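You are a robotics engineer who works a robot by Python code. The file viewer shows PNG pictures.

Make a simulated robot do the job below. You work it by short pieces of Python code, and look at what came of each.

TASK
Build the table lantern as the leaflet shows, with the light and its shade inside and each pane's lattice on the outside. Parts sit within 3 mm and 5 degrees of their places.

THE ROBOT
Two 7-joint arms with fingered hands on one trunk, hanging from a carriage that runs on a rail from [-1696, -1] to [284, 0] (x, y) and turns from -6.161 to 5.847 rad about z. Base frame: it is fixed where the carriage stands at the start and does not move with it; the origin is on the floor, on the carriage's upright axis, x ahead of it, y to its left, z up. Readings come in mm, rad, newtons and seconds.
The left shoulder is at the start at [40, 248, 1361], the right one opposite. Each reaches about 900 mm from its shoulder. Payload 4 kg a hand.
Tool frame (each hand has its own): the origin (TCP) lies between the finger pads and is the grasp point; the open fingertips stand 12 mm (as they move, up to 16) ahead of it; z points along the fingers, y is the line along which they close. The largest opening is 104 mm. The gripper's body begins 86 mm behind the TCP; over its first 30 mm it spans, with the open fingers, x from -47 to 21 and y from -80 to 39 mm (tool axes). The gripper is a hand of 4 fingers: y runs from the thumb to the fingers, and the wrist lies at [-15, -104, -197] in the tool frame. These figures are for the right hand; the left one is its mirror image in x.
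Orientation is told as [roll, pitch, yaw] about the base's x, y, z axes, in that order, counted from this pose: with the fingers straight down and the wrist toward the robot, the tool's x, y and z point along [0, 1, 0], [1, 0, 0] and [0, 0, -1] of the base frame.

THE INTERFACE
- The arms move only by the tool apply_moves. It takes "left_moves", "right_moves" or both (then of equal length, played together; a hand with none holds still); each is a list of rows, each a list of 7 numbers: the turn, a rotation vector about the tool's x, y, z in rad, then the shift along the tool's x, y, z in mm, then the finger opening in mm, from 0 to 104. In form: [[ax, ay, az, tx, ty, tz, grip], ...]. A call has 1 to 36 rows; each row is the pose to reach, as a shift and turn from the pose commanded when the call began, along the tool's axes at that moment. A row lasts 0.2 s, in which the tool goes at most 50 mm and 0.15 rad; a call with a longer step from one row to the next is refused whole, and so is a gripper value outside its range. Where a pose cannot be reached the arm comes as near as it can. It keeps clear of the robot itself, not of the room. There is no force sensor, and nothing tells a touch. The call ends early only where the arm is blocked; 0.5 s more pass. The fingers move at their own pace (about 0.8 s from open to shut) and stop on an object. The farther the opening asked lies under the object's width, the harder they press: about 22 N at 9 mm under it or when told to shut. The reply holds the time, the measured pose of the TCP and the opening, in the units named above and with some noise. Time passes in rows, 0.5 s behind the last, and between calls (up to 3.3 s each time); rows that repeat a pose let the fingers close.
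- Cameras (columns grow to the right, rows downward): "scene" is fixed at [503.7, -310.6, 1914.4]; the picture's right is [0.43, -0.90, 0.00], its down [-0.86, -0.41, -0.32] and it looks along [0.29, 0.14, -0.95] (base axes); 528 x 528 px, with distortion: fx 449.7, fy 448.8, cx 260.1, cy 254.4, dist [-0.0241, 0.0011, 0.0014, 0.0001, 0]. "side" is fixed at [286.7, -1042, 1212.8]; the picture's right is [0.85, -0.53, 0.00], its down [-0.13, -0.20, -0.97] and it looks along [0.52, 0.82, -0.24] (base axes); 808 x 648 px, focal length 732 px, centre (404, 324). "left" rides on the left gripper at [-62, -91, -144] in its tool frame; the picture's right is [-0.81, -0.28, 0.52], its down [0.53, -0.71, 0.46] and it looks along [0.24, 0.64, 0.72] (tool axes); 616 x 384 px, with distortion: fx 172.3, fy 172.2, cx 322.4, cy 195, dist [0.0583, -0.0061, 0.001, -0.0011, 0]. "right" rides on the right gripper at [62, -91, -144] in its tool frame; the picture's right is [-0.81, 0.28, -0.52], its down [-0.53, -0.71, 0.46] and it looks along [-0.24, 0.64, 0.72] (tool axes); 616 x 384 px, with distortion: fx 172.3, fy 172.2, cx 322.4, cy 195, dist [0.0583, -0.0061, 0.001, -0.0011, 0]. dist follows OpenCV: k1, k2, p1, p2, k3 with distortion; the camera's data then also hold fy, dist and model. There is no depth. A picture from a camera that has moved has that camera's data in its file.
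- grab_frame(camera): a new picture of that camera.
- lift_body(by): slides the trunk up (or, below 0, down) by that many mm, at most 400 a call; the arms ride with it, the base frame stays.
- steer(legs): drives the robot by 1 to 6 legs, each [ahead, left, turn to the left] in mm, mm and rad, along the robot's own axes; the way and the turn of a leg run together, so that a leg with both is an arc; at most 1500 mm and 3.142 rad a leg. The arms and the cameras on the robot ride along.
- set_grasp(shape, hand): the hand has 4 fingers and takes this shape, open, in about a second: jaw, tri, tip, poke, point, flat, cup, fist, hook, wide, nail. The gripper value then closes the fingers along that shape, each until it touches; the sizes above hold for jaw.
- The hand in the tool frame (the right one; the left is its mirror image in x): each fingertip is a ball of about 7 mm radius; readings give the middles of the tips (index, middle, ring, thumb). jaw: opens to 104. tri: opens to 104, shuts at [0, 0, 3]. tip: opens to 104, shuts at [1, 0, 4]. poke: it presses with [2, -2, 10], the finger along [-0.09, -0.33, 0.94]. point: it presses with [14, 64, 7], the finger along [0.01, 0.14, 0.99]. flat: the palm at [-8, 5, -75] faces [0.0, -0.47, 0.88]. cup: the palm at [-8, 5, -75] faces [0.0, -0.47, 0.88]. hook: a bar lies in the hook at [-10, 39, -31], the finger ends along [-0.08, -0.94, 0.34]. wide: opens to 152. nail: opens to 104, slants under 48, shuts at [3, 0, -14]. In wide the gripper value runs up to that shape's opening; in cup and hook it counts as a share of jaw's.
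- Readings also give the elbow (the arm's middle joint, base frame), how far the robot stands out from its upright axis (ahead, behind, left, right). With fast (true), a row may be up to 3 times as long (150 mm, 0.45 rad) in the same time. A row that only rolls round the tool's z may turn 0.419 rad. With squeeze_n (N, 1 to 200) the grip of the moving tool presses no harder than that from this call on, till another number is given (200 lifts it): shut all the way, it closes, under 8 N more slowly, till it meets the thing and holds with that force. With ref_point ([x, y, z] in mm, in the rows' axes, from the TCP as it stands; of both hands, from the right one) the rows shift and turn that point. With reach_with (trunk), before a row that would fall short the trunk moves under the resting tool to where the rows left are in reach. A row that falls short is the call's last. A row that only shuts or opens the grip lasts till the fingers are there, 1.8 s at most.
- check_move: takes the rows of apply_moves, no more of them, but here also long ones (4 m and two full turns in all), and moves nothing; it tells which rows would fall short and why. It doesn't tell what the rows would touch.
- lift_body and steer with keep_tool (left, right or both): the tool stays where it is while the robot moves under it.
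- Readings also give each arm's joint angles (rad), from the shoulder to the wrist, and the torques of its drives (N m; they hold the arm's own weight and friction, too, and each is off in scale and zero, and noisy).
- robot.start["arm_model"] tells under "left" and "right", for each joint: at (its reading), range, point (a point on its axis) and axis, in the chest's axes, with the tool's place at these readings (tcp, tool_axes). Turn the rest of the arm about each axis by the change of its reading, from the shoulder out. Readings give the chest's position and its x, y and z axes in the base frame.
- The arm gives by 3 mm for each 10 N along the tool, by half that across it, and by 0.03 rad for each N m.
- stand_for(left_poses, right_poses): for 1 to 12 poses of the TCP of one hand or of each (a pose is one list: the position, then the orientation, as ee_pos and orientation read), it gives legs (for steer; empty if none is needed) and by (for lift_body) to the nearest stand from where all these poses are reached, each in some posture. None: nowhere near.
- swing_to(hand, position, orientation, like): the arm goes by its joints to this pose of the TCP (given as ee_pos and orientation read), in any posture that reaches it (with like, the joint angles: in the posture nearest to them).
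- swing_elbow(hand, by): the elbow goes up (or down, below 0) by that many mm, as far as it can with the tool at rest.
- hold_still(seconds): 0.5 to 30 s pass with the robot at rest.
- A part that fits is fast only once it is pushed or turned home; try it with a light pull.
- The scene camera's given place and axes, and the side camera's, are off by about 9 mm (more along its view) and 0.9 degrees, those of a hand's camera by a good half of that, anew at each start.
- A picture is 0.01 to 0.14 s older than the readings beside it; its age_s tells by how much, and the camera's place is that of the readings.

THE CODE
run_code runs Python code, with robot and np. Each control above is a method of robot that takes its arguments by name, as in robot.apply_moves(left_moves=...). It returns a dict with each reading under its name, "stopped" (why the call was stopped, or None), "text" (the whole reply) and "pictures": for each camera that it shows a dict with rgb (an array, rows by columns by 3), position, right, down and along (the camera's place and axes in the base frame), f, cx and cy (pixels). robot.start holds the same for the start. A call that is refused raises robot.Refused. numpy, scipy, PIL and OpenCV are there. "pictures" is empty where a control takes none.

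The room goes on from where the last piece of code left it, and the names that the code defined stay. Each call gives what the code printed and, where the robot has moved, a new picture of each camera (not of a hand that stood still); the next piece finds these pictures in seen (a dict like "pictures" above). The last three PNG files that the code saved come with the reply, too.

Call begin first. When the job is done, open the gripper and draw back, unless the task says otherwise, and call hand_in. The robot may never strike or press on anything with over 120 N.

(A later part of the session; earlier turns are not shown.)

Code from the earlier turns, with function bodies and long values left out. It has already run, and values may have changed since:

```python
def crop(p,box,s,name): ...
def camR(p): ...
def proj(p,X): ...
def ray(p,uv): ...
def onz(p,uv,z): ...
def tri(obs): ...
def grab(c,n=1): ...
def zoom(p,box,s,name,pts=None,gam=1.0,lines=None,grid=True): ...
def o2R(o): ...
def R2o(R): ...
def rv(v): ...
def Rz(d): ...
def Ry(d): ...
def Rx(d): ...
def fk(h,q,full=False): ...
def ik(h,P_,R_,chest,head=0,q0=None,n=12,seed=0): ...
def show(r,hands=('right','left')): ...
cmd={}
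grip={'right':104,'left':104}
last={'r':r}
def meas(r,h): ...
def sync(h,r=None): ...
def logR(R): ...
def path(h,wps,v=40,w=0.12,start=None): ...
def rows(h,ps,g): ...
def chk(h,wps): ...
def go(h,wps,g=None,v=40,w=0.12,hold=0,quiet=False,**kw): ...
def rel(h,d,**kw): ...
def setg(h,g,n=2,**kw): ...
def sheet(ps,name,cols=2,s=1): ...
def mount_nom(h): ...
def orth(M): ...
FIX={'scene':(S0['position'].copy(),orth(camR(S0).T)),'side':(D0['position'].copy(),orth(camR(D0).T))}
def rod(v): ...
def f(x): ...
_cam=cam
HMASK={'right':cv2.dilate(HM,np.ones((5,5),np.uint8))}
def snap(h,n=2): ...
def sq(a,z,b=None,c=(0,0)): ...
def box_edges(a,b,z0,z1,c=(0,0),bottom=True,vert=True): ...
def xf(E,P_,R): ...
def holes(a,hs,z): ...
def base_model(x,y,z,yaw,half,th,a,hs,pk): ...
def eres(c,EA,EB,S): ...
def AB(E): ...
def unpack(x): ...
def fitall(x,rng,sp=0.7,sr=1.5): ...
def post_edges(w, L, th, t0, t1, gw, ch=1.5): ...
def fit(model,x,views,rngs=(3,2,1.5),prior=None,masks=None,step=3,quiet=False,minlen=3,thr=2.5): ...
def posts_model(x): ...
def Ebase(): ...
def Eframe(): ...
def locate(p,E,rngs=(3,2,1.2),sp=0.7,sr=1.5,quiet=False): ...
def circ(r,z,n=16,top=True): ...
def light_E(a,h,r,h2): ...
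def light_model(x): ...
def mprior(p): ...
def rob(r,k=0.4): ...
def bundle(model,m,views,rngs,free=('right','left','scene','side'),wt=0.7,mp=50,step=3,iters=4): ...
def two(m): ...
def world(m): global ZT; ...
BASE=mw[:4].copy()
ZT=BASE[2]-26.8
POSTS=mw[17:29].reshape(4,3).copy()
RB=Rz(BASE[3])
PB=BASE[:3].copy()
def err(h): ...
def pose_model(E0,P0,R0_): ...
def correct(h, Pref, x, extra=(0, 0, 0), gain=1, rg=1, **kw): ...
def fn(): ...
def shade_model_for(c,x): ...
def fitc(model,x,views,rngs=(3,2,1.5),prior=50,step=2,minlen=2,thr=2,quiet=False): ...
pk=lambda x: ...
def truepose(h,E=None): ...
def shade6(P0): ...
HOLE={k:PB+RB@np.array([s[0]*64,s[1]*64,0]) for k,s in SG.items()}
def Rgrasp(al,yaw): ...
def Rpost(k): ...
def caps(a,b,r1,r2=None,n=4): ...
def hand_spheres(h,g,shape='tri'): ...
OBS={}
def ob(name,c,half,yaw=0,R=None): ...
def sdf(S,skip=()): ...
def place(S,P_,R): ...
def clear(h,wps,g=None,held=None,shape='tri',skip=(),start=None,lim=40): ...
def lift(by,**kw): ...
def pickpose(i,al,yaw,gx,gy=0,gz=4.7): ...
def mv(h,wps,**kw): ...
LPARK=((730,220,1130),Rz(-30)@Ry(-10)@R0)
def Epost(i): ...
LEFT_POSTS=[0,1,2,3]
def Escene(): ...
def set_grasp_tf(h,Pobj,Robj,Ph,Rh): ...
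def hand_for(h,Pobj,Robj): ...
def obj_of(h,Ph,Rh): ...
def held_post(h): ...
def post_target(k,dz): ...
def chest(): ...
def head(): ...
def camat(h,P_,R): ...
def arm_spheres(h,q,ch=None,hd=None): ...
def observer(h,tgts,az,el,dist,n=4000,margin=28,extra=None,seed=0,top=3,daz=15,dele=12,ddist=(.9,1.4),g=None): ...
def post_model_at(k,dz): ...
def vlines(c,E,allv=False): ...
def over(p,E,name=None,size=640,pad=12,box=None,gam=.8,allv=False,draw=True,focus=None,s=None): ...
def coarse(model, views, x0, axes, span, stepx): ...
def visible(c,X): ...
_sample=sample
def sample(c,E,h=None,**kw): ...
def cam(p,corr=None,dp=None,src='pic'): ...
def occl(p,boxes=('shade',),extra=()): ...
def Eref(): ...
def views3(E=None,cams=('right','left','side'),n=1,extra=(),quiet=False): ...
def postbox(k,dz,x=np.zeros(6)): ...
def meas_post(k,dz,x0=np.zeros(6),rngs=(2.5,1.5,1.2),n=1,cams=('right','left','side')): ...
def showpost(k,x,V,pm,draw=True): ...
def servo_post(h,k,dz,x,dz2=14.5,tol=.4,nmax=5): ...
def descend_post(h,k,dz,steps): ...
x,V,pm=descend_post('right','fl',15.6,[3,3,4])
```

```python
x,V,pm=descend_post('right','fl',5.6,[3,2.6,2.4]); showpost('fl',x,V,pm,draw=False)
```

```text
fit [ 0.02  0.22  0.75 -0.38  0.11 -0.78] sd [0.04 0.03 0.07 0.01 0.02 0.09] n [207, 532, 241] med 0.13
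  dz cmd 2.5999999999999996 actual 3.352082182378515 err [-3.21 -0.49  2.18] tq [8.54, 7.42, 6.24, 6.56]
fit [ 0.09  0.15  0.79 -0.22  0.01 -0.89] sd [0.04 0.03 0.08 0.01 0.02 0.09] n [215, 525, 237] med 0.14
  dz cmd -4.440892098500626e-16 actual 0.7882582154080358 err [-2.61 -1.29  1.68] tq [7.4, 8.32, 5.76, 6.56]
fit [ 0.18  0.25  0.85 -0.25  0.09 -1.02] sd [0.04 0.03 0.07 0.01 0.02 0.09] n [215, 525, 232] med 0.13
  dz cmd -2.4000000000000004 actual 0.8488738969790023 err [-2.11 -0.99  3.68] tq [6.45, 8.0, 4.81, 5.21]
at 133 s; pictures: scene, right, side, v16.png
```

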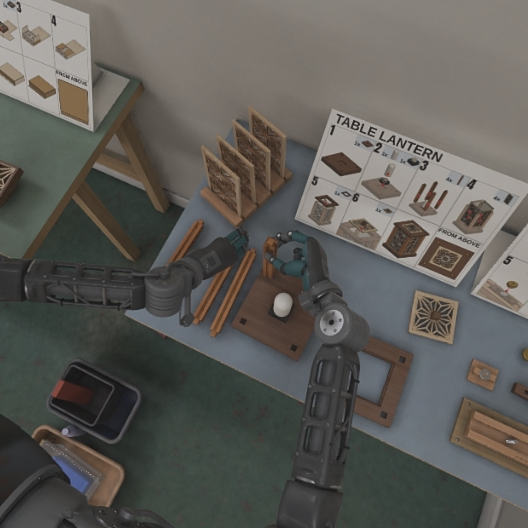

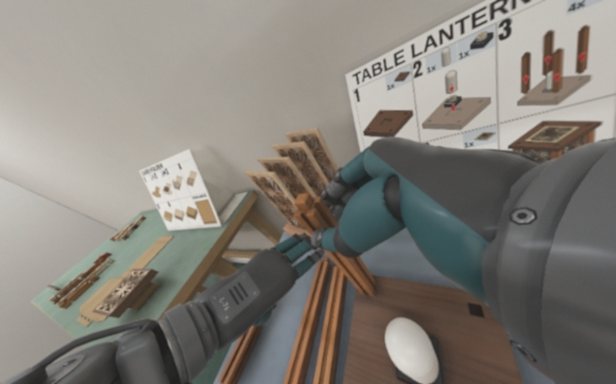

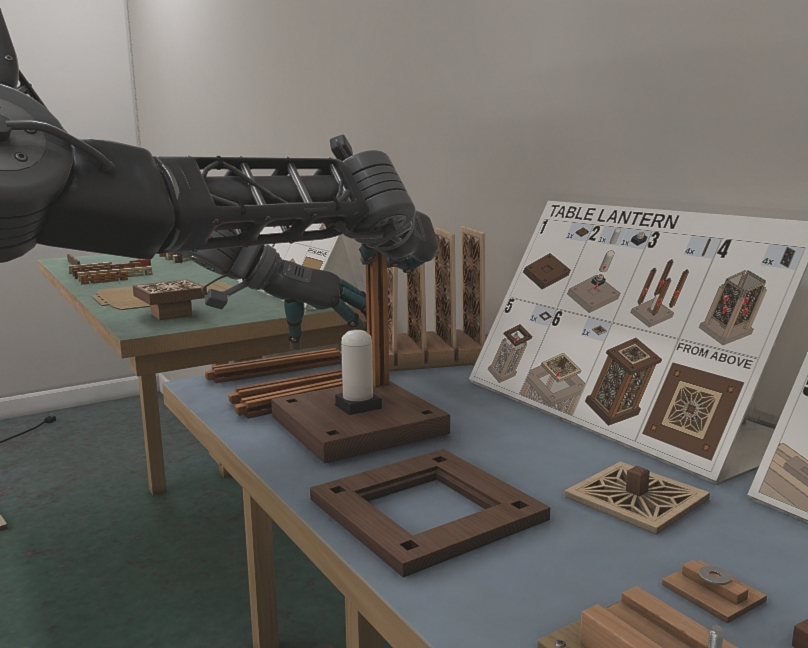

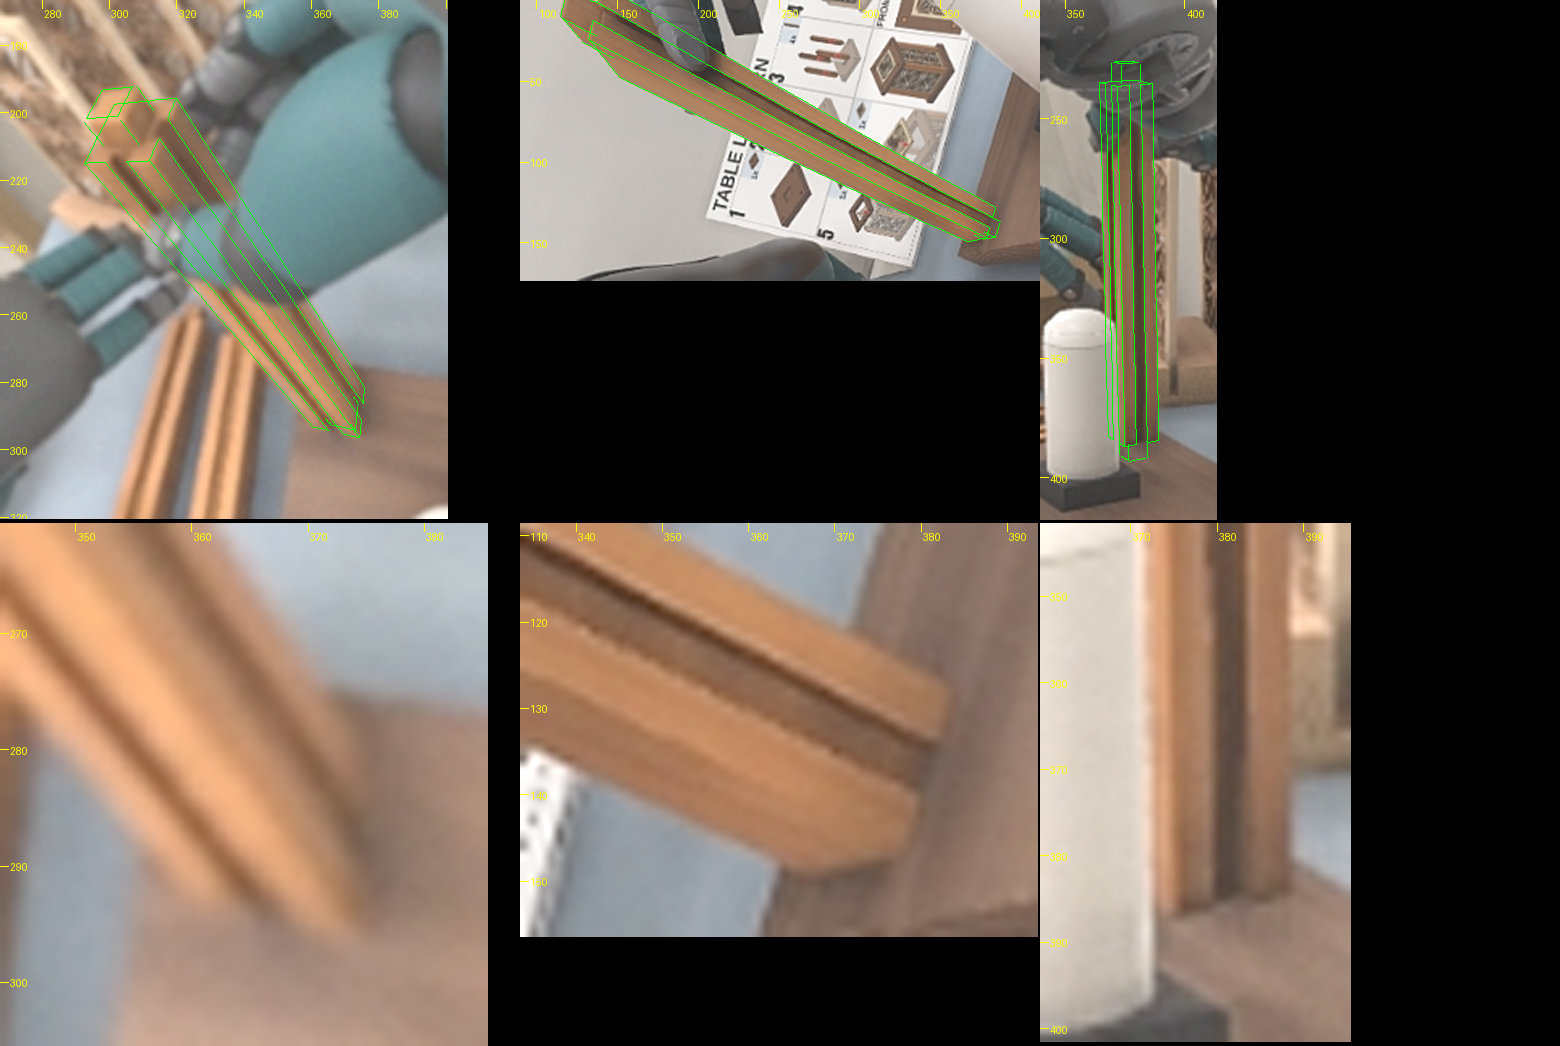

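```python
correct('right',HOLE['fl'],np.r_[0,0,0,0,0,x[5]],extra=(0,0,-2),hold=1,quiet=True)
x,V,pm=meas_post('fl',0,x)
rel('right',[0,0,3.5],hold=1,quiet=True)
setg('right',44,n=3)
Pc,Rc=cmd['right']; w=[(Pc-Rc[:,2]*45,Rc),(Pc-Rc[:,2]*70+[0,0,50],Rc)]
ob('P_fl',HOLE['fl']+[0,0,109],(11,11,109.5),BASE[3]); clear('right',w)
mv('right',w,v=12)
def meas_standing(k,V):
    pm=post_model_at(k,0); W=[]
    for p in V:
        q=dict(p); q['obox']=[OBS[j] for j in OBS if (j=='shade' or j.startswith(('P_','W_'))) and j!='P_'+k]+[(PB-[0,0,15],RB,np.array([85,85,14.5]))]; W.append(q)
    print(k,end=' '); return fit(pm,np.zeros(6),W,rngs=(2.5,1.5,1.2),minlen=2.5,step=2.5)
V=views3(); x=meas_standing('fl',V)
```

```text
fit [ 0.19  0.25  0.84 -0.15  0.28 -1.13] sd [0.04 0.03 0.06 0.01 0.02 0.09] n [221, 526, 230] med 0.13
right at [ 774.91 -214.08 1064.42] err [-3.71  0.88  0.08] [-0.19 -0.06  0.08] open 46.0 q [-0.04  0.67 -0.16  1.72  1.56 -0.73  0.16]
clear: [(('hand', 'P_fl'), (8.0, [775.0, -222.0, 1069.0]))]
right at [ 774.81 -273.63 1151.2 ] err [-2.01 -0.77  1.6 ] [-0.19 -0.06  0.08] open 46.0 q [-0.07  0.82  0.01  1.81  1.67 -0.85  0.26]
true-cmd [-2.16  0.94  0.98] [-1.46  1.1   0.85] meas-cmd [-1.24  0.1   1.89] n 95 med 0.27
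true-cmd [-5.8  -0.36 -0.81] [ 1.18  1.64 -0.47] meas-cmd [-6.15 -1.43 -0.95] n 235 med 0.19
fl fit [ 0.02  0.38  0.65  0.02  0.11 -0.88] sd [0.05 0.04 0.07 0.01 0.02 0.09] n [167, 546, 321] med 0.13
at 138 s; pictures: scene, right, side
```

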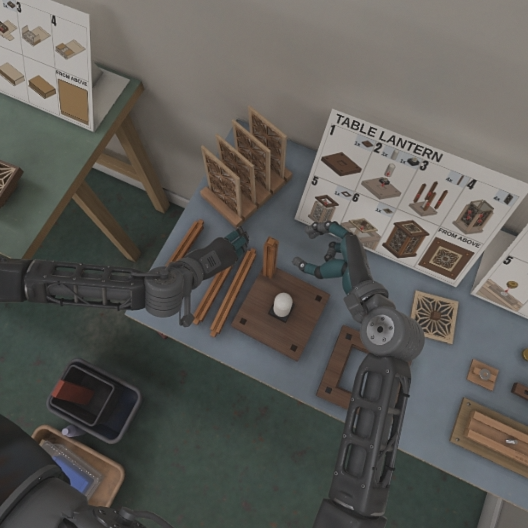

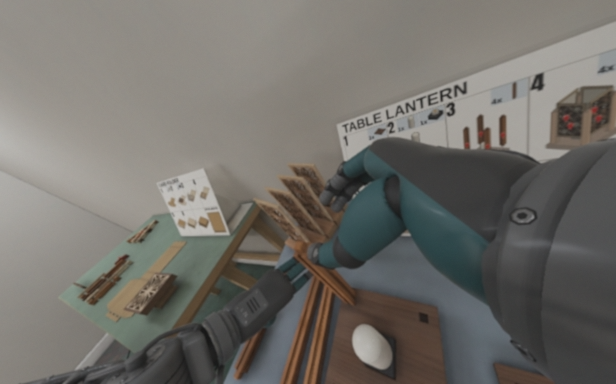

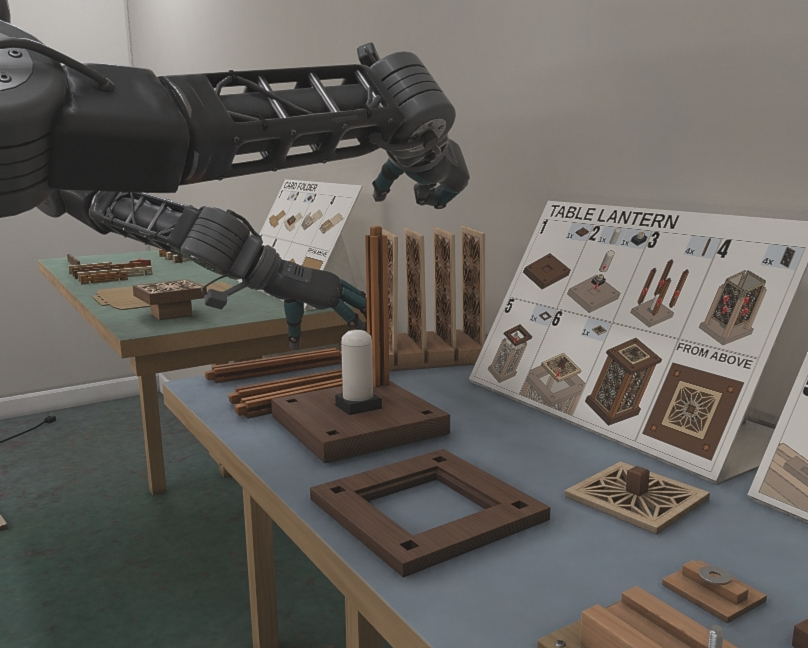

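```python
wl=[((720,-20,1020),cmd['left'][1]),LPARK]; clear('left',wl,shape='jaw'); mv('left',wl)
def pick_post(h,i,al,yaw,gx,gz,g=36,gy=0.0,pre=()):
    Pg,Rg=pickpose(i,al,yaw,gx,gy,gz)
    w=list(pre)+[(Pg+[15,0,130],Rg),(Pg+[0,0,35],Rg)]; clear(h,w+[(Pg,Rg)],g=g)
    mv(h,w,g=g,hold=1)
    T,p=truepose(h,Escene()); e=T[0]-cmd[h][0]
    go(h,[(Pg+[0,0,12]-e*[1,1,0],Rg)],v=8,hold=1,quiet=True)
    T,p=truepose(h,Escene()); e=T[0]-cmd[h][0]; print(T[0]-Pg)
    go(h,[(Pg-e,Rg)],v=3,hold=2,quiet=True)
    T,p=truepose(h,Escene()); print('at grasp',T[0]-Pg)
    if np.linalg.norm(T[0]-Pg)>3: raise RuntimeError('off')
    r=setg(h,0,n=4,squeeze_n=24); print(r[h+'_fingertips'])
    set_grasp_tf(h,np.r_[POSTS[i,:2],ZT+10.8],Rz(POSTS[i,2]),*T)
    r=rel(h,[0,0,40],v=6,hold=1); print(r[h+'_fingertips'])
    LEFT_POSTS.remove(i); OBS.pop(f'post{i}')
    d=snap('side',1); zoom(d,(180,290,400,430),5,fn())
Pg,Rg=pickpose(2,30,90,-75)
pick_post('right',2,30,90,-75,4.9,g=34,gy=.7,pre=[((720,-260,1170),cmd['right'][1]),((660,-150,1080),Rg)])
```

```text
clear: []
left at [ 730.  220. 1130.] err [-5.5  0.  -2.1] [-0.25 -0.21 -0.16] open 103.9 q [ 0.45  1.28 -0.84  2.25  0.73 -0.71  0.56]
clear: [(('hand', 'table'), (1.2, [635.0, -104.0, 877.0])), (('hand', 'post3'), (1.6, [635.0, -104.0, 877.0])), (('hand', 'post2'), (4.8, [635.0, -104.0, 886.0])), (('hand', 'base'), (39.4, [635.0, -104.0, 877.0]))]
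right at [ 634.57 -103.72  912.33] err [-4.17  2.02  3.47] [-0.05  0.09  0.12] open 33.8 q [-0.11  0.69 -0.72  1.94  0.63 -0.6  -1.04]
[ 0.76 -1.44 14.06]
at grasp [ 0.77 -0.58 -0.59]
right at [ 637.36 -104.76  875.27] err [-2.76 -0.54  1.13] [-0.05  0.09  0.12] open 15.3 q [-0.08  0.65 -0.76  1.81  0.68 -0.51 -1.13]
[[8.7, 14.3, 4.8], [-9.1, 14.3, 3.8], [-24.9, -5.9, -62.7], [0.1, -16.8, 3.3]]
right at [ 637.36 -104.76  915.27] err [-5.26 -0.04 -0.87] [-0.11  0.15 -0.05] open 15.2 q [-0.1   0.69 -0.71  1.94  0.65 -0.6  -1.06]
[[8.7, 14.3, 4.8], [-9.1, 14.3, 3.8], [-24.6, -4.4, -65.4], [0.1, -16.8, 3.3]]
at 153 s; pictures: scene, right, left, side, v17.png
```

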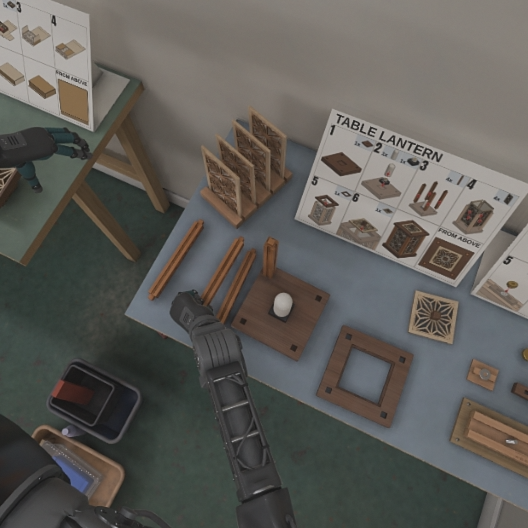

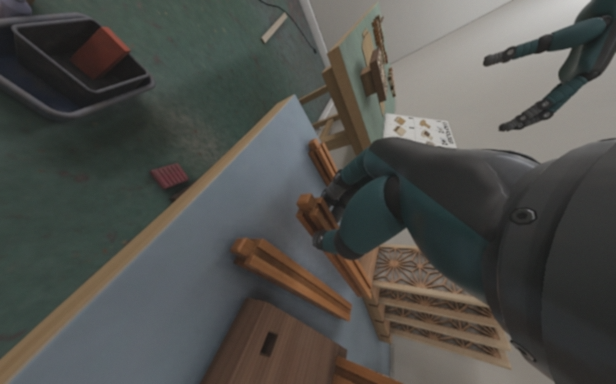

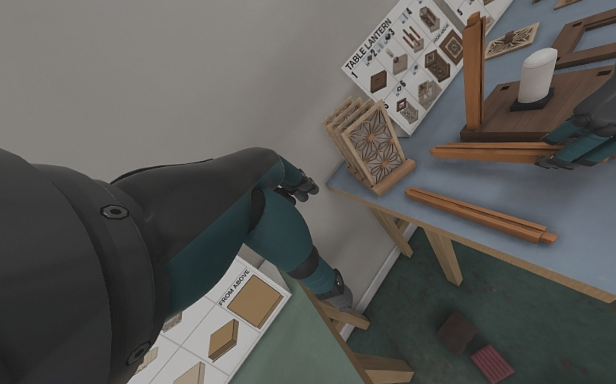

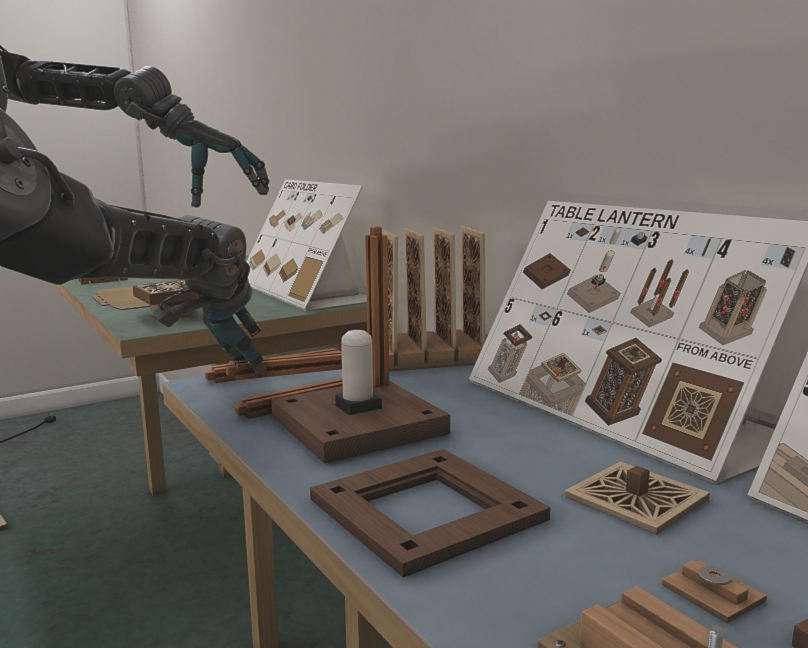

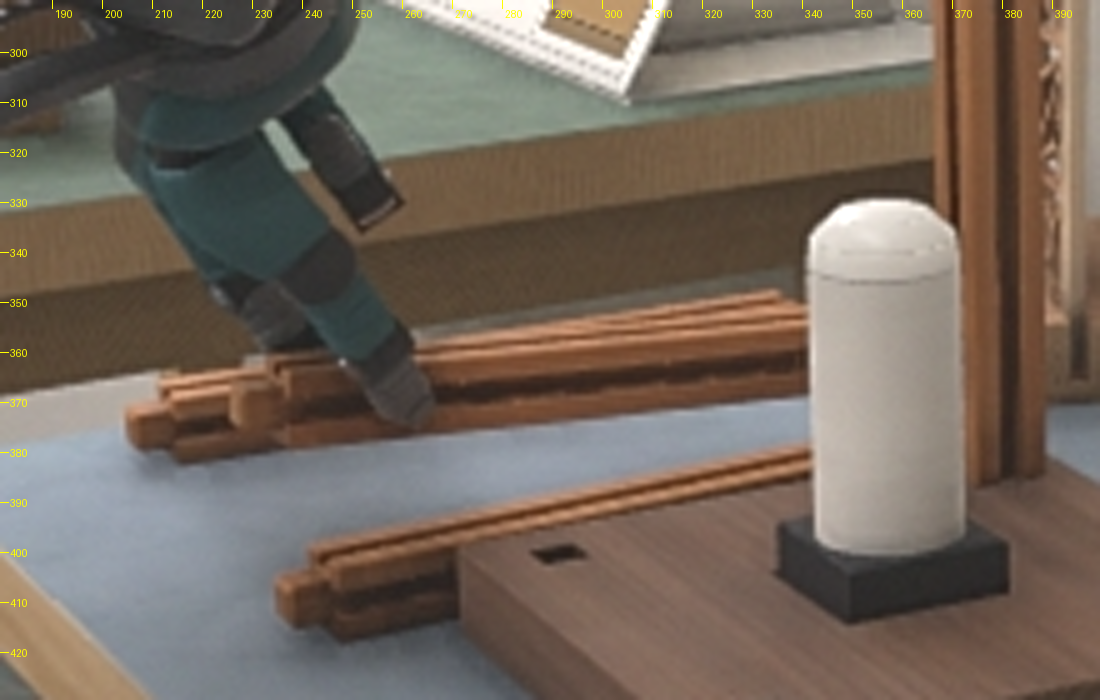

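```python
Pt,Rt=hand_for('right',*post_target('fr',30)); R1=Rz(90)@Rt
w=[((640,-120,1150),cmd['right'][1]),((660,-230,1200),cmd['right'][1]),((730,-370,1200),R1),((767,-370,1170),Rz(30)@Rt),(Pt+[0,-10,50],Rt),(Pt,Rt)]
clear('right',w,held=held_post('right')); print(chk('right',w))
mv('right',w[:4],v=30,w=.1); r=mv('right',w[4:],v=20,w=.1,hold=2); print(r['right_elbow'])
hp=place(held_post('right'),*cmd['right'])
O=observer('left',[HOLE['fr'],HOLE['fr']+[0,0,120],HOLE['nl'],HOLE['nr']],-30,22,260,extra=hp,daz=14)
```

```text
clear: [(('held', 'base'), (14.1, [763.0, -336.0, 1096.0])), (('held', 'post3'), (30.9, [637.0, -105.0, 925.0])), (('hand', 'post3'), (35.4, [637.0, -105.0, 925.0]))]
right hand would fall short: row 9 (row 9: joint 1, 2 at its end (1 is at the shoulder); short by 54.0 mm and 0.0 rad; another posture of the arm reaches the last pose; with reach_with the robot looks for a place from which the rows are in reach)
right fingertips at the last pose, as now bent (base frame): [[768.0, -351.0, 1102.0], [759.0, -351.0, 1086.0], [691.0, -330.0, 1107.0], [764.0, -320.0, 1095.0]]
right at [ 767. -370. 1170.] err [-3.7  0.2  0.7] [0.02 0.01 0.08] open 15.4 q [-0.35  0.26  0.26  2.28  0.1  -0.83  1.5 ]
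right at [ 762.81 -336.16 1095.54] err [-1.61  0.86 -1.14] [ 0.02 -0.12  0.05] open 15.4 q [-0.26  0.22 -0.19  2.09 -0.85 -1.19  2.37]
[249.7, -315.4, 1136.2]
obs [ 684.89 -165.88  968.08] [ 15.94 -42.06 -19.89] clear 29 D 306 az -27 el 21 marg 0.31
obs [ 680.24 -131.87  945.95] [ 25.74  -8.42 -32.24] clear 30 D 323 az -34 el 27 marg 0.36
obs [ 725.26 -234.61  999.99] [ 55.07 -31.96 -80.12] clear 31 D 283 az -39 el 19 marg 0.37
at 165 s; pictures: scene, right, side
```

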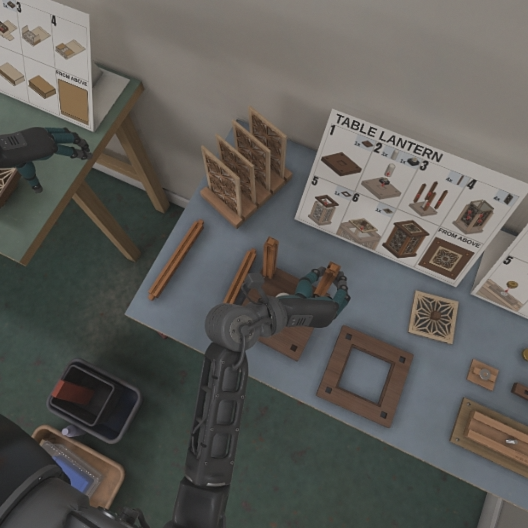

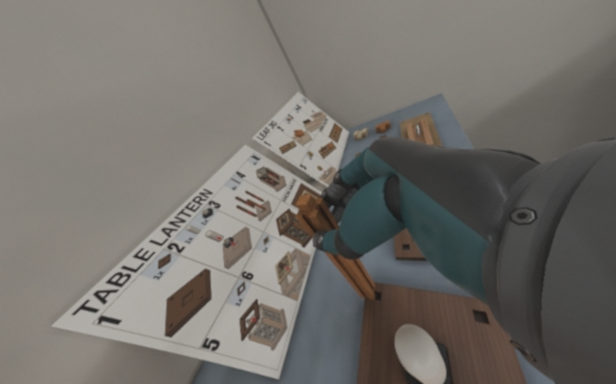

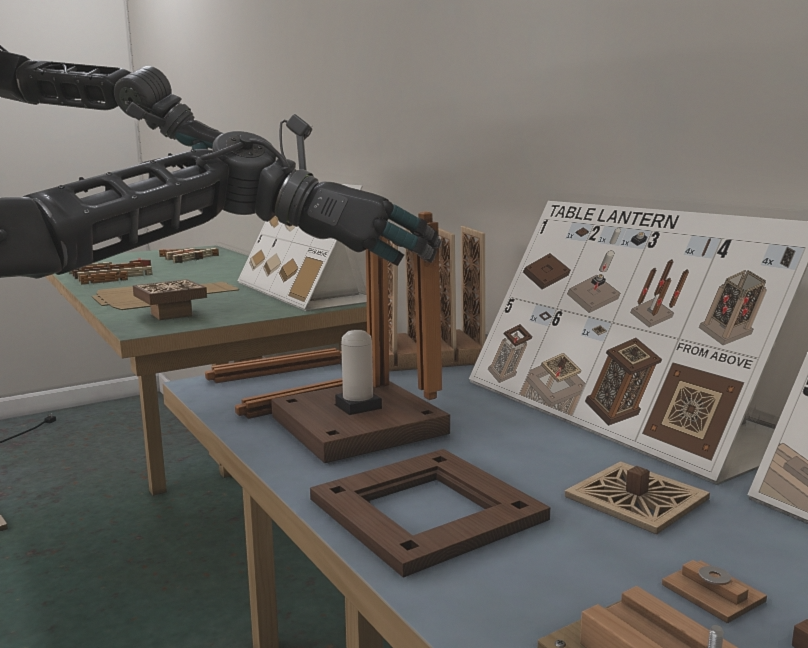

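```python
low=np.r_[place(hand_spheres('right',20),cmd['right'][0]-[0,0,35],cmd['right'][1]),arm_spheres('right',last['r']['right_joint angles'])-[0,0,35,0],hp]
O=observer('left',[HOLE['fr'],HOLE['fr']+[0,0,120],HOLE['nl'],HOLE['nr']],-22,16,270,extra=low,daz=8,dele=8,n=8000)
wl=[((700,0,1000),O[0][1]),(O[0][0]+[-10,50,10],O[0][1]),O[0]]; clear('left',wl,shape='jaw'); print(chk('left',wl))
```

```text
obs [ 666.21 -169.09  953.52] [ 30.08 -31.46 -36.17] clear 30 D 326 az -27 el 17 marg 0.33
obs [ 672.12 -164.03  986.8 ] [ 41.95 -40.55 -36.17] clear 41 D 310 az -25 el 17 marg 0.25
obs [ 674.53 -197.6   994.23] [ 28.39 -59.61 -36.36] clear 28 D 304 az -23 el 15 marg 0.26
clear: [(('hand', 'post3'), (29.6, [666.0, -169.0, 954.0])), (('hand', 'shade'), (30.5, [666.0, -169.0, 954.0]))]
every row is in reach
left fingertips at the last pose, as now bent (base frame): [[702.0, -205.0, 977.0], [709.0, -191.0, 984.0], [712.0, -177.0, 995.0], [623.0, -141.0, 919.0]]
at 165 s; pictures: scene, side
```

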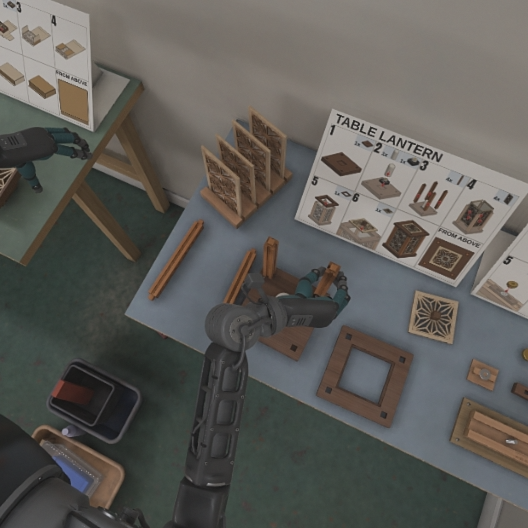

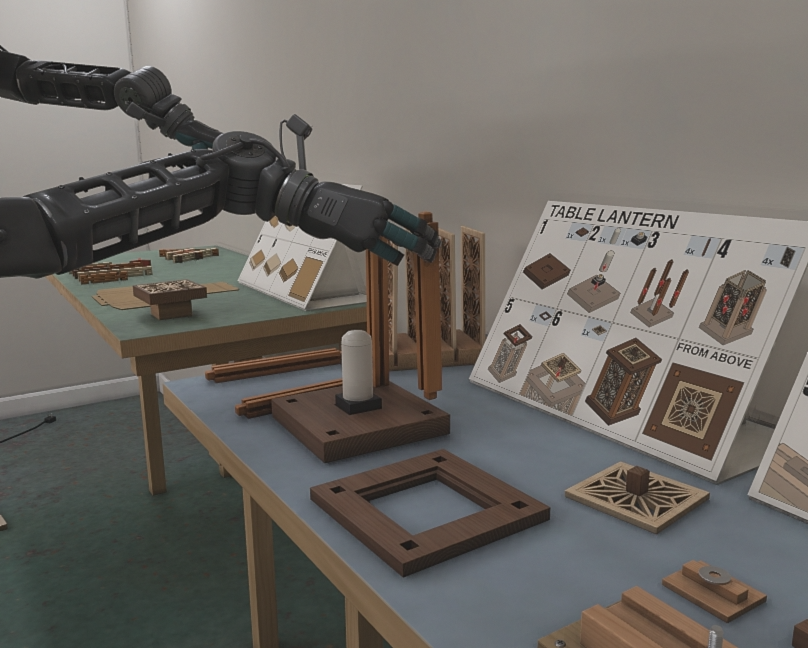

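```python
wl=[((700,0,1000),O[1][1]),(O[1][0]+[-10,50,0],O[1][1]),O[1]]; clear('left',wl,shape='jaw'); mv('left',wl,hold=2)
def first_meas(h,k,dz,cams=('right','left','side')):
    V=views3(extra=[postbox(k,dz)],cams=cams); pm=post_model_at(k,dz)
    Ph,Rh=[p for p in V if p['h']==h][0]['true']; Po,Ro=obj_of(h,Ph,Rh); top=Po+Ro@[-75,0,0]-(HOLE[k]+[0,0,dz+178.1])
    def tox(y): return np.array([y[0],y[1],top[2],np.degrees((y[1]-top[1]-y[3])/178),-np.degrees((y[0]-top[0]-y[2])/178),0])
    y=coarse(lambda y:pm(tox(y)),V,np.zeros(4),(0,1),(16,16),(1.3,1.3)); y=coarse(lambda y:pm(tox(y)),V,y,(0,1,2,3),(1.3,1.3,2,2),(1.3,1.3,1,1)); print('coarse',tox(y))
    x=fit(pm,tox(y),V,rngs=(3,2,1.5,1.2),minlen=2.5,step=2.5); return x,V,pm
x,V,pm=first_meas('right','fr',30); showpost('fr',x,V,pm)
```

```text
clear: []
left at [ 672.12 -164.03  986.8 ] err [-4.22 -3.27 -2.1 ] [-0.08 -0.03 -0.03] open 103.9 q [ 0.38 -0.14 -1.61  1.16 -1.15 -1.43  1.3 ]
true-cmd [-0.43  1.86 -1.18] [ 2.87 -0.93  1.26] meas-cmd [-1.33  1.22 -1.19] n 89 med 0.1
true-cmd [-4.94 -2.98 -2.47] [-1.11 -2.13 -0.23] meas-cmd [-4.3  -3.79 -2.97] n 308 med 0.18
coarse [ 7.4  -0.4  -1.18 -0.73 -2.2   0.  ]
fit [ 8.17 -0.3  -2.24 -0.75 -2.64  1.17] sd [0.05 0.05 0.09 0.02 0.02 0.17] n [205, 276, 277] med 0.16
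at 170 s; pictures: scene, left, side, v18.png
```

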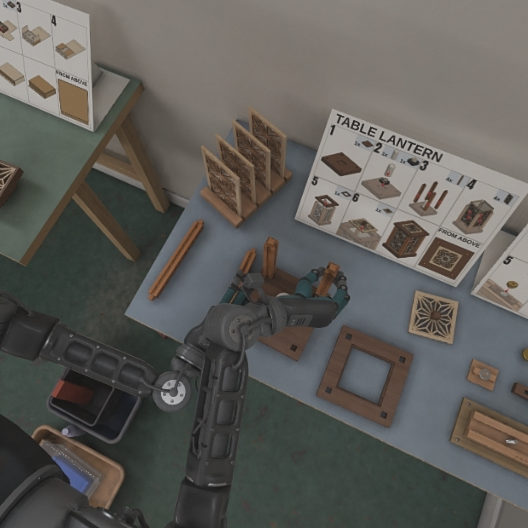

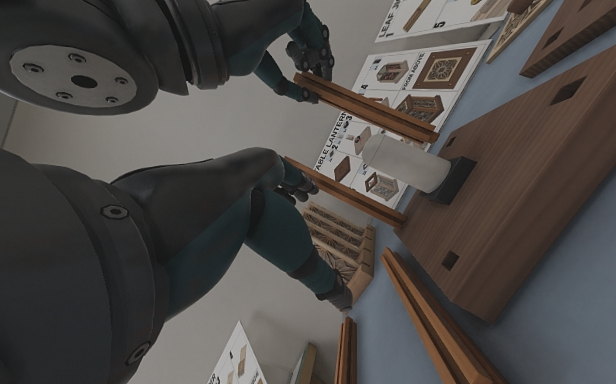

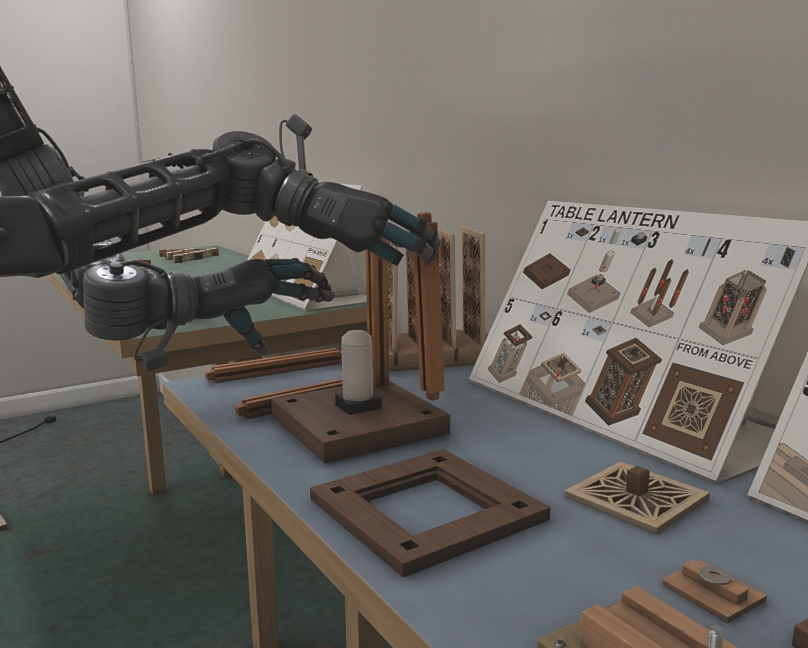

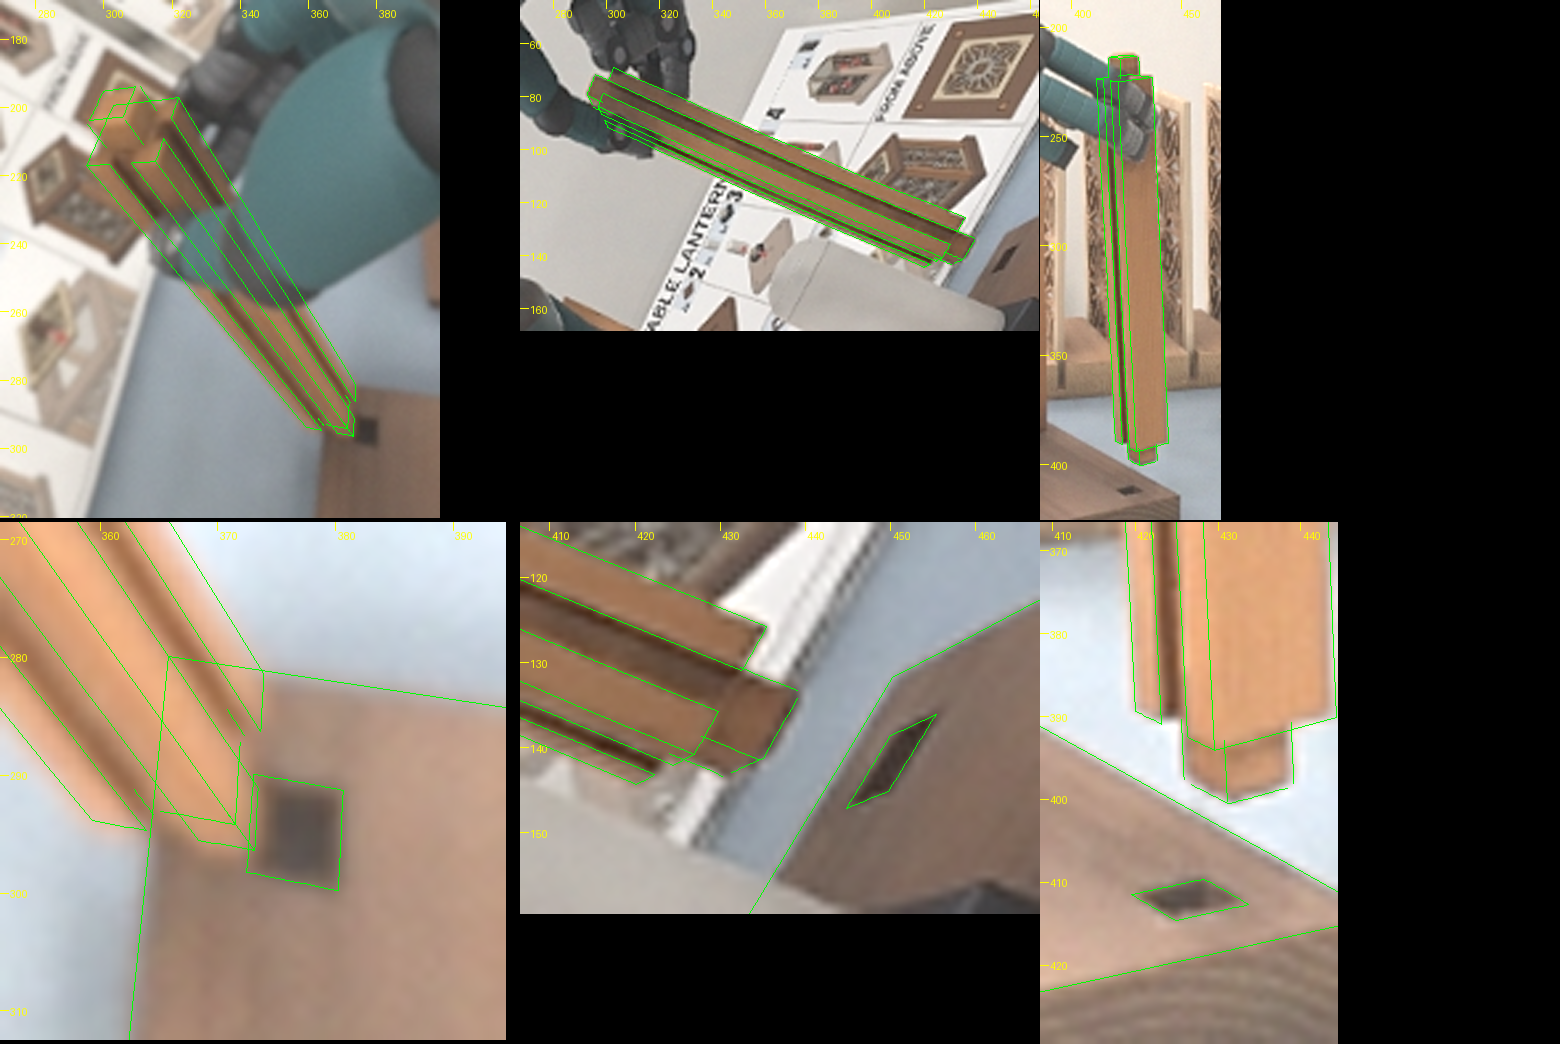

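```python
x,V,pm=servo_post('right','fr',30,x)
def armgap():
    r=last['r']; A=np.r_[arm_spheres('left',r['left_joint angles']),place(hand_spheres('left',grip['left']),*cmd['left'])]; B=np.r_[arm_spheres('right',r['right_joint angles']),place(hand_spheres('right',grip['right']),*cmd['right'])]
    print('arm gap',np.min(np.linalg.norm(A[:,None,:3]-B[None,:,:3],axis=2)-A[:,None,3]-B[None,:,3]).round(), 'arms to things',[sorted([(round(v),k) for k,v in sdf(arm_spheres(h,r[h+'_joint angles'])).items()])[0] for h in('left','right')])
armgap()
if np.abs(x[:2]).max()<.5: x,V,pm=descend_post('right','fr',14.5+x[2],[3,3,4])
showpost('fr',x,V,pm)
```

```text
fit [ 1.52 -0.2   1.25  0.28 -0.58 -0.64] sd [0.04 0.04 0.09 0.02 0.02 0.16] n [205, 278, 272] med 0.13
fit [-0.59 -0.2  -0.32  0.02 -0.17 -0.13] sd [0.04 0.04 0.08 0.02 0.02 0.14] n [206, 301, 280] med 0.16
fit [ 0.22  0.14 -0.52  0.02 -0.25 -0.3 ] sd [0.04 0.04 0.08 0.02 0.02 0.16] n [208, 279, 275] med 0.14
arm gap 65.0 arms to things [(160, 'table'), (140, 'P_fl')]
fit [-0.73 -0.29  0.06  0.   -0.13 -0.19] sd [0.04 0.04 0.09 0.02 0.02 0.14] n [210, 295, 277] med 0.13
  dz cmd 10.981467321875588 actual 11.041941830673736 err [-2.63 -0.13  0.15] tq [5.05, 1.37, 1.55, 8.0]
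fit [-0.12 -0.71 -0.09 -0.06 -0.01 -0.28] sd [0.04 0.04 0.09 0.02 0.02 0.14] n [210, 295, 269] med 0.15
  dz cmd 7.981467321875588 actual 7.893071122254106 err [-3.33 -0.33  0.55] tq [5.78, 1.57, 1.99, 8.02]
fit [-0.1  -0.7   0.61 -0.07  0.02 -0.43] sd [0.04 0.04 0.1  0.02 0.02 0.15] n [210, 297, 263] med 0.15
  dz cmd 3.981467321875588 actual 4.595104439382758 err [-1.23 -0.33 -0.25] tq [5.0, 1.51, 1.71, 7.83]
at 176 s; pictures: scene, right, side, v19.png
```

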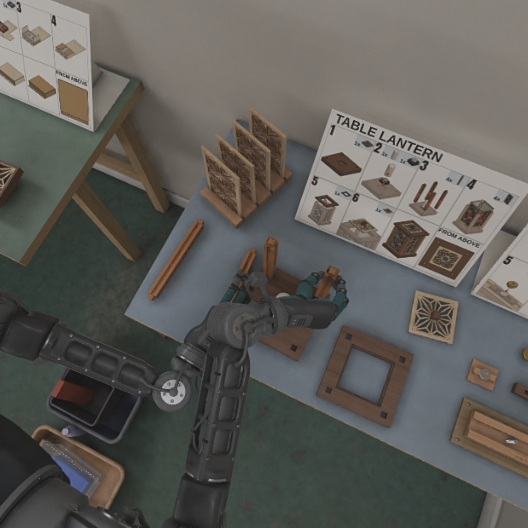

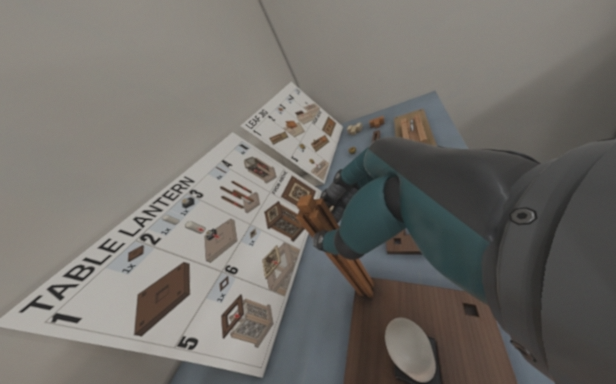

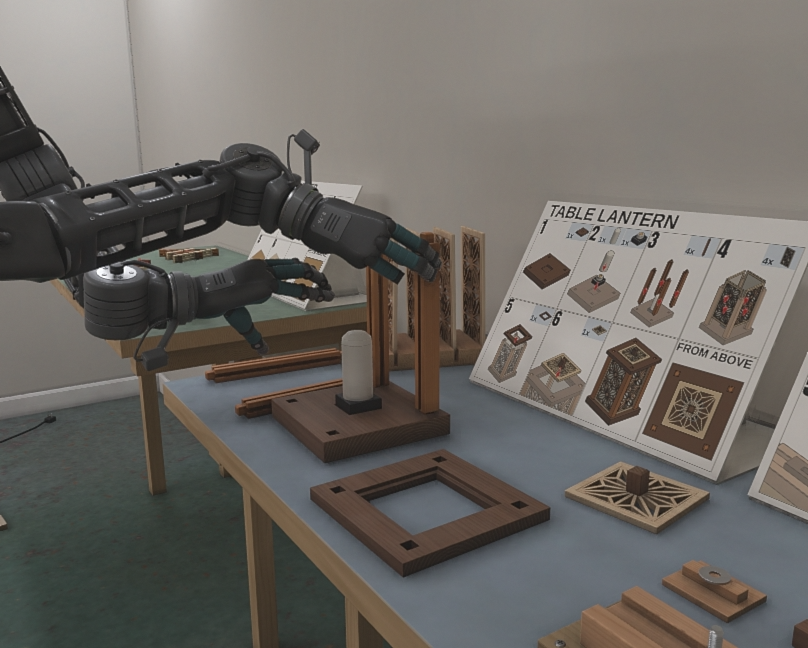

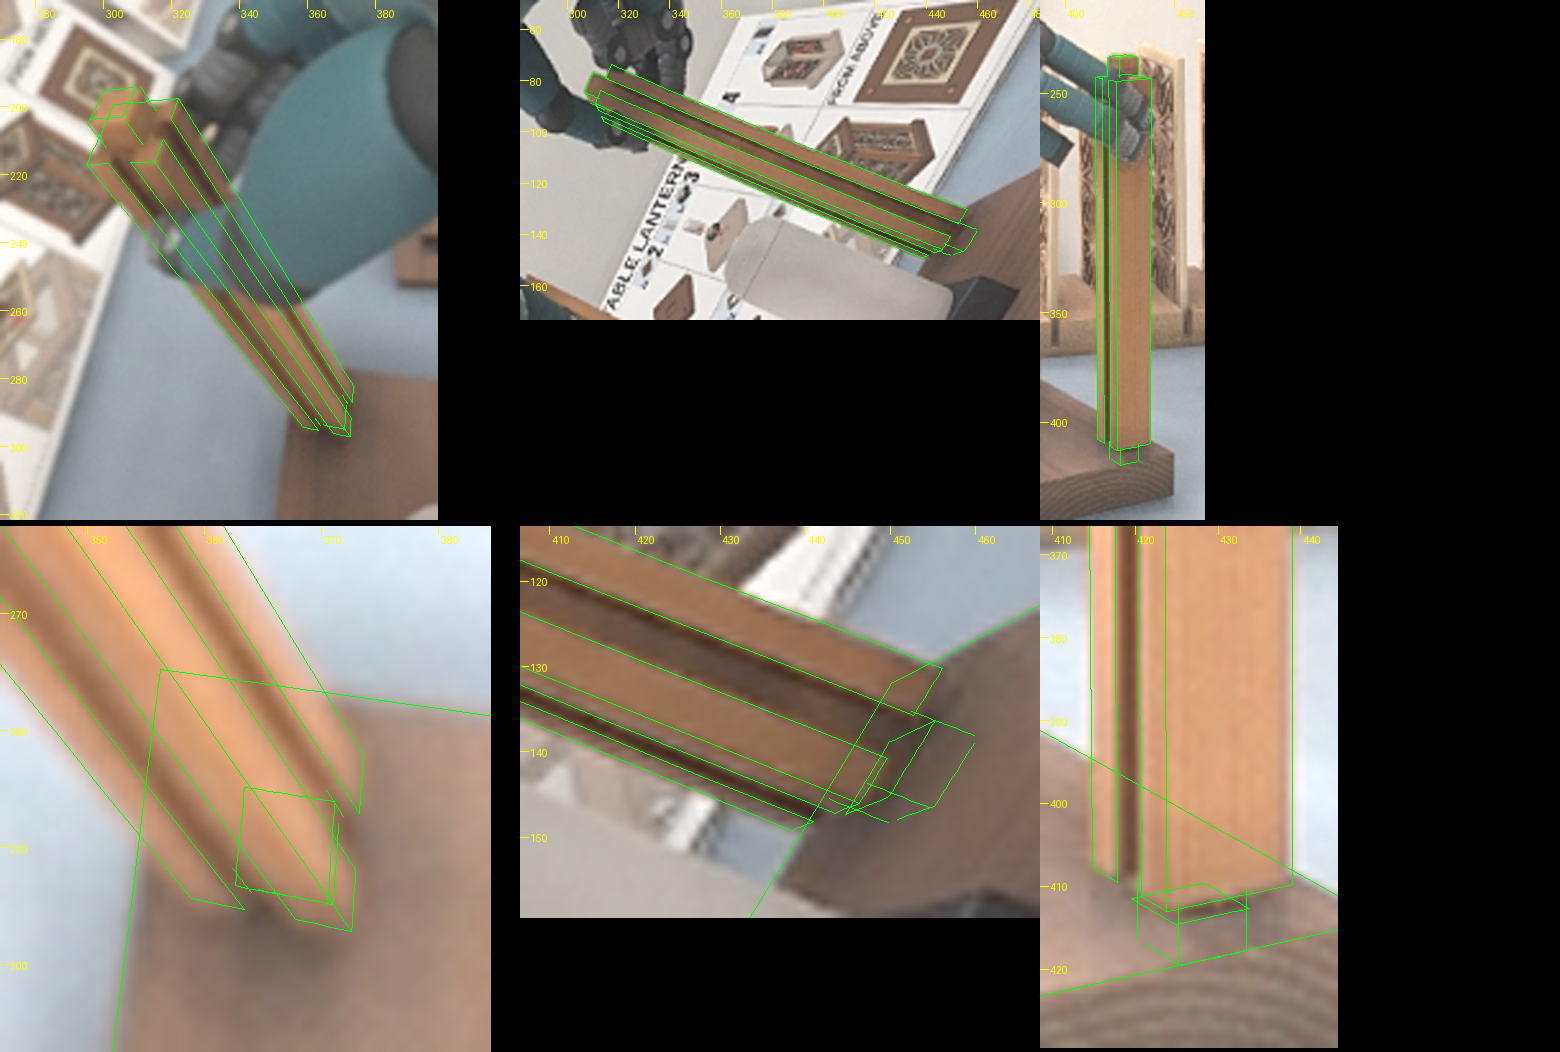

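```python
def finish_post(h,k,dz,back=45):
    x,V,pm=descend_post(h,k,dz,[dz,2.5,2])
    if x[2]>1.6: raise RuntimeError('not seated')
    rel(h,[0,0,3.5],hold=1,quiet=True); setg(h,44,n=3)
    Pc,Rc=cmd[h]; w=[(Pc-Rc[:,2]*back,Rc),(Pc-Rc[:,2]*60+[0,0,50],Rc)]
    ob('P_'+k,HOLE[k]+[0,0,109],(11,11,109.5),BASE[3]); clear(h,w); mv(h,w,v=12)
    V=views3(); return meas_standing(k,V),V
x,V=finish_post('right','fr',4.0)
```

```text
fit [-0.01 -0.72  0.46 -0.2  -0.17 -0.93] sd [0.04 0.04 0.09 0.02 0.02 0.14] n [204, 288, 274] med 0.14
  dz cmd 0.0 actual 0.4582957999662038 err [-3.53 -0.13  0.45] tq [4.95, 1.26, 1.65, 7.45]
fit [-0.09 -0.63  0.19  0.1  -0.04 -0.9 ] sd [0.04 0.04 0.09 0.02 0.02 0.14] n [211, 291, 274] med 0.13
  dz cmd -2.5 actual 0.1927462802067845 err [-3.33  0.17  1.45] tq [3.62, 1.2, 1.2, 6.33]
fit [ 0.23 -0.21  0.3   0.25  0.05 -1.25] sd [0.04 0.05 0.09 0.02 0.03 0.16] n [216, 281, 265] med 0.16
  dz cmd -4.5 actual 0.3036062245084909 err [-2.33 -1.13  3.55] tq [2.32, 0.47, 0.27, 3.84]
right at [ 763.53 -337.07 1066.65] err [-2.03 -1.53 -1.25] [-0.06 -0.26 -0.02] open 43.9 q [-0.25  0.21 -0.19  2.02 -0.84 -1.19  2.38]
clear: [(('hand', 'P_fr'), (9.5, [756.0, -337.0, 1072.0]))]
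right at [ 713.36 -334.47 1149.45] err [-4.56 -0.63  1.15] [ 0.06 -0.04 -0.01] open 43.9 q [-0.36  0.24 -0.17  2.36 -0.79 -1.35  2.21]
true-cmd [-2.81  0.11  0.55] [ 1.96 -2.96  0.53] meas-cmd [-3.66  0.09  0.85] n 96 med 0.12
true-cmd [-3.23 -3.36 -2.26] [-0.78 -1.38 -2.24] meas-cmd [-3.12 -4.11 -2.25] n 261 med 0.08
fr fit [ 0.04 -0.34  0.27  0.07  0.09 -1.41] sd [0.05 0.05 0.1  0.02 0.02 0.15] n [135, 314, 330] med 0.12
at 183 s; pictures: scene, right, side
```

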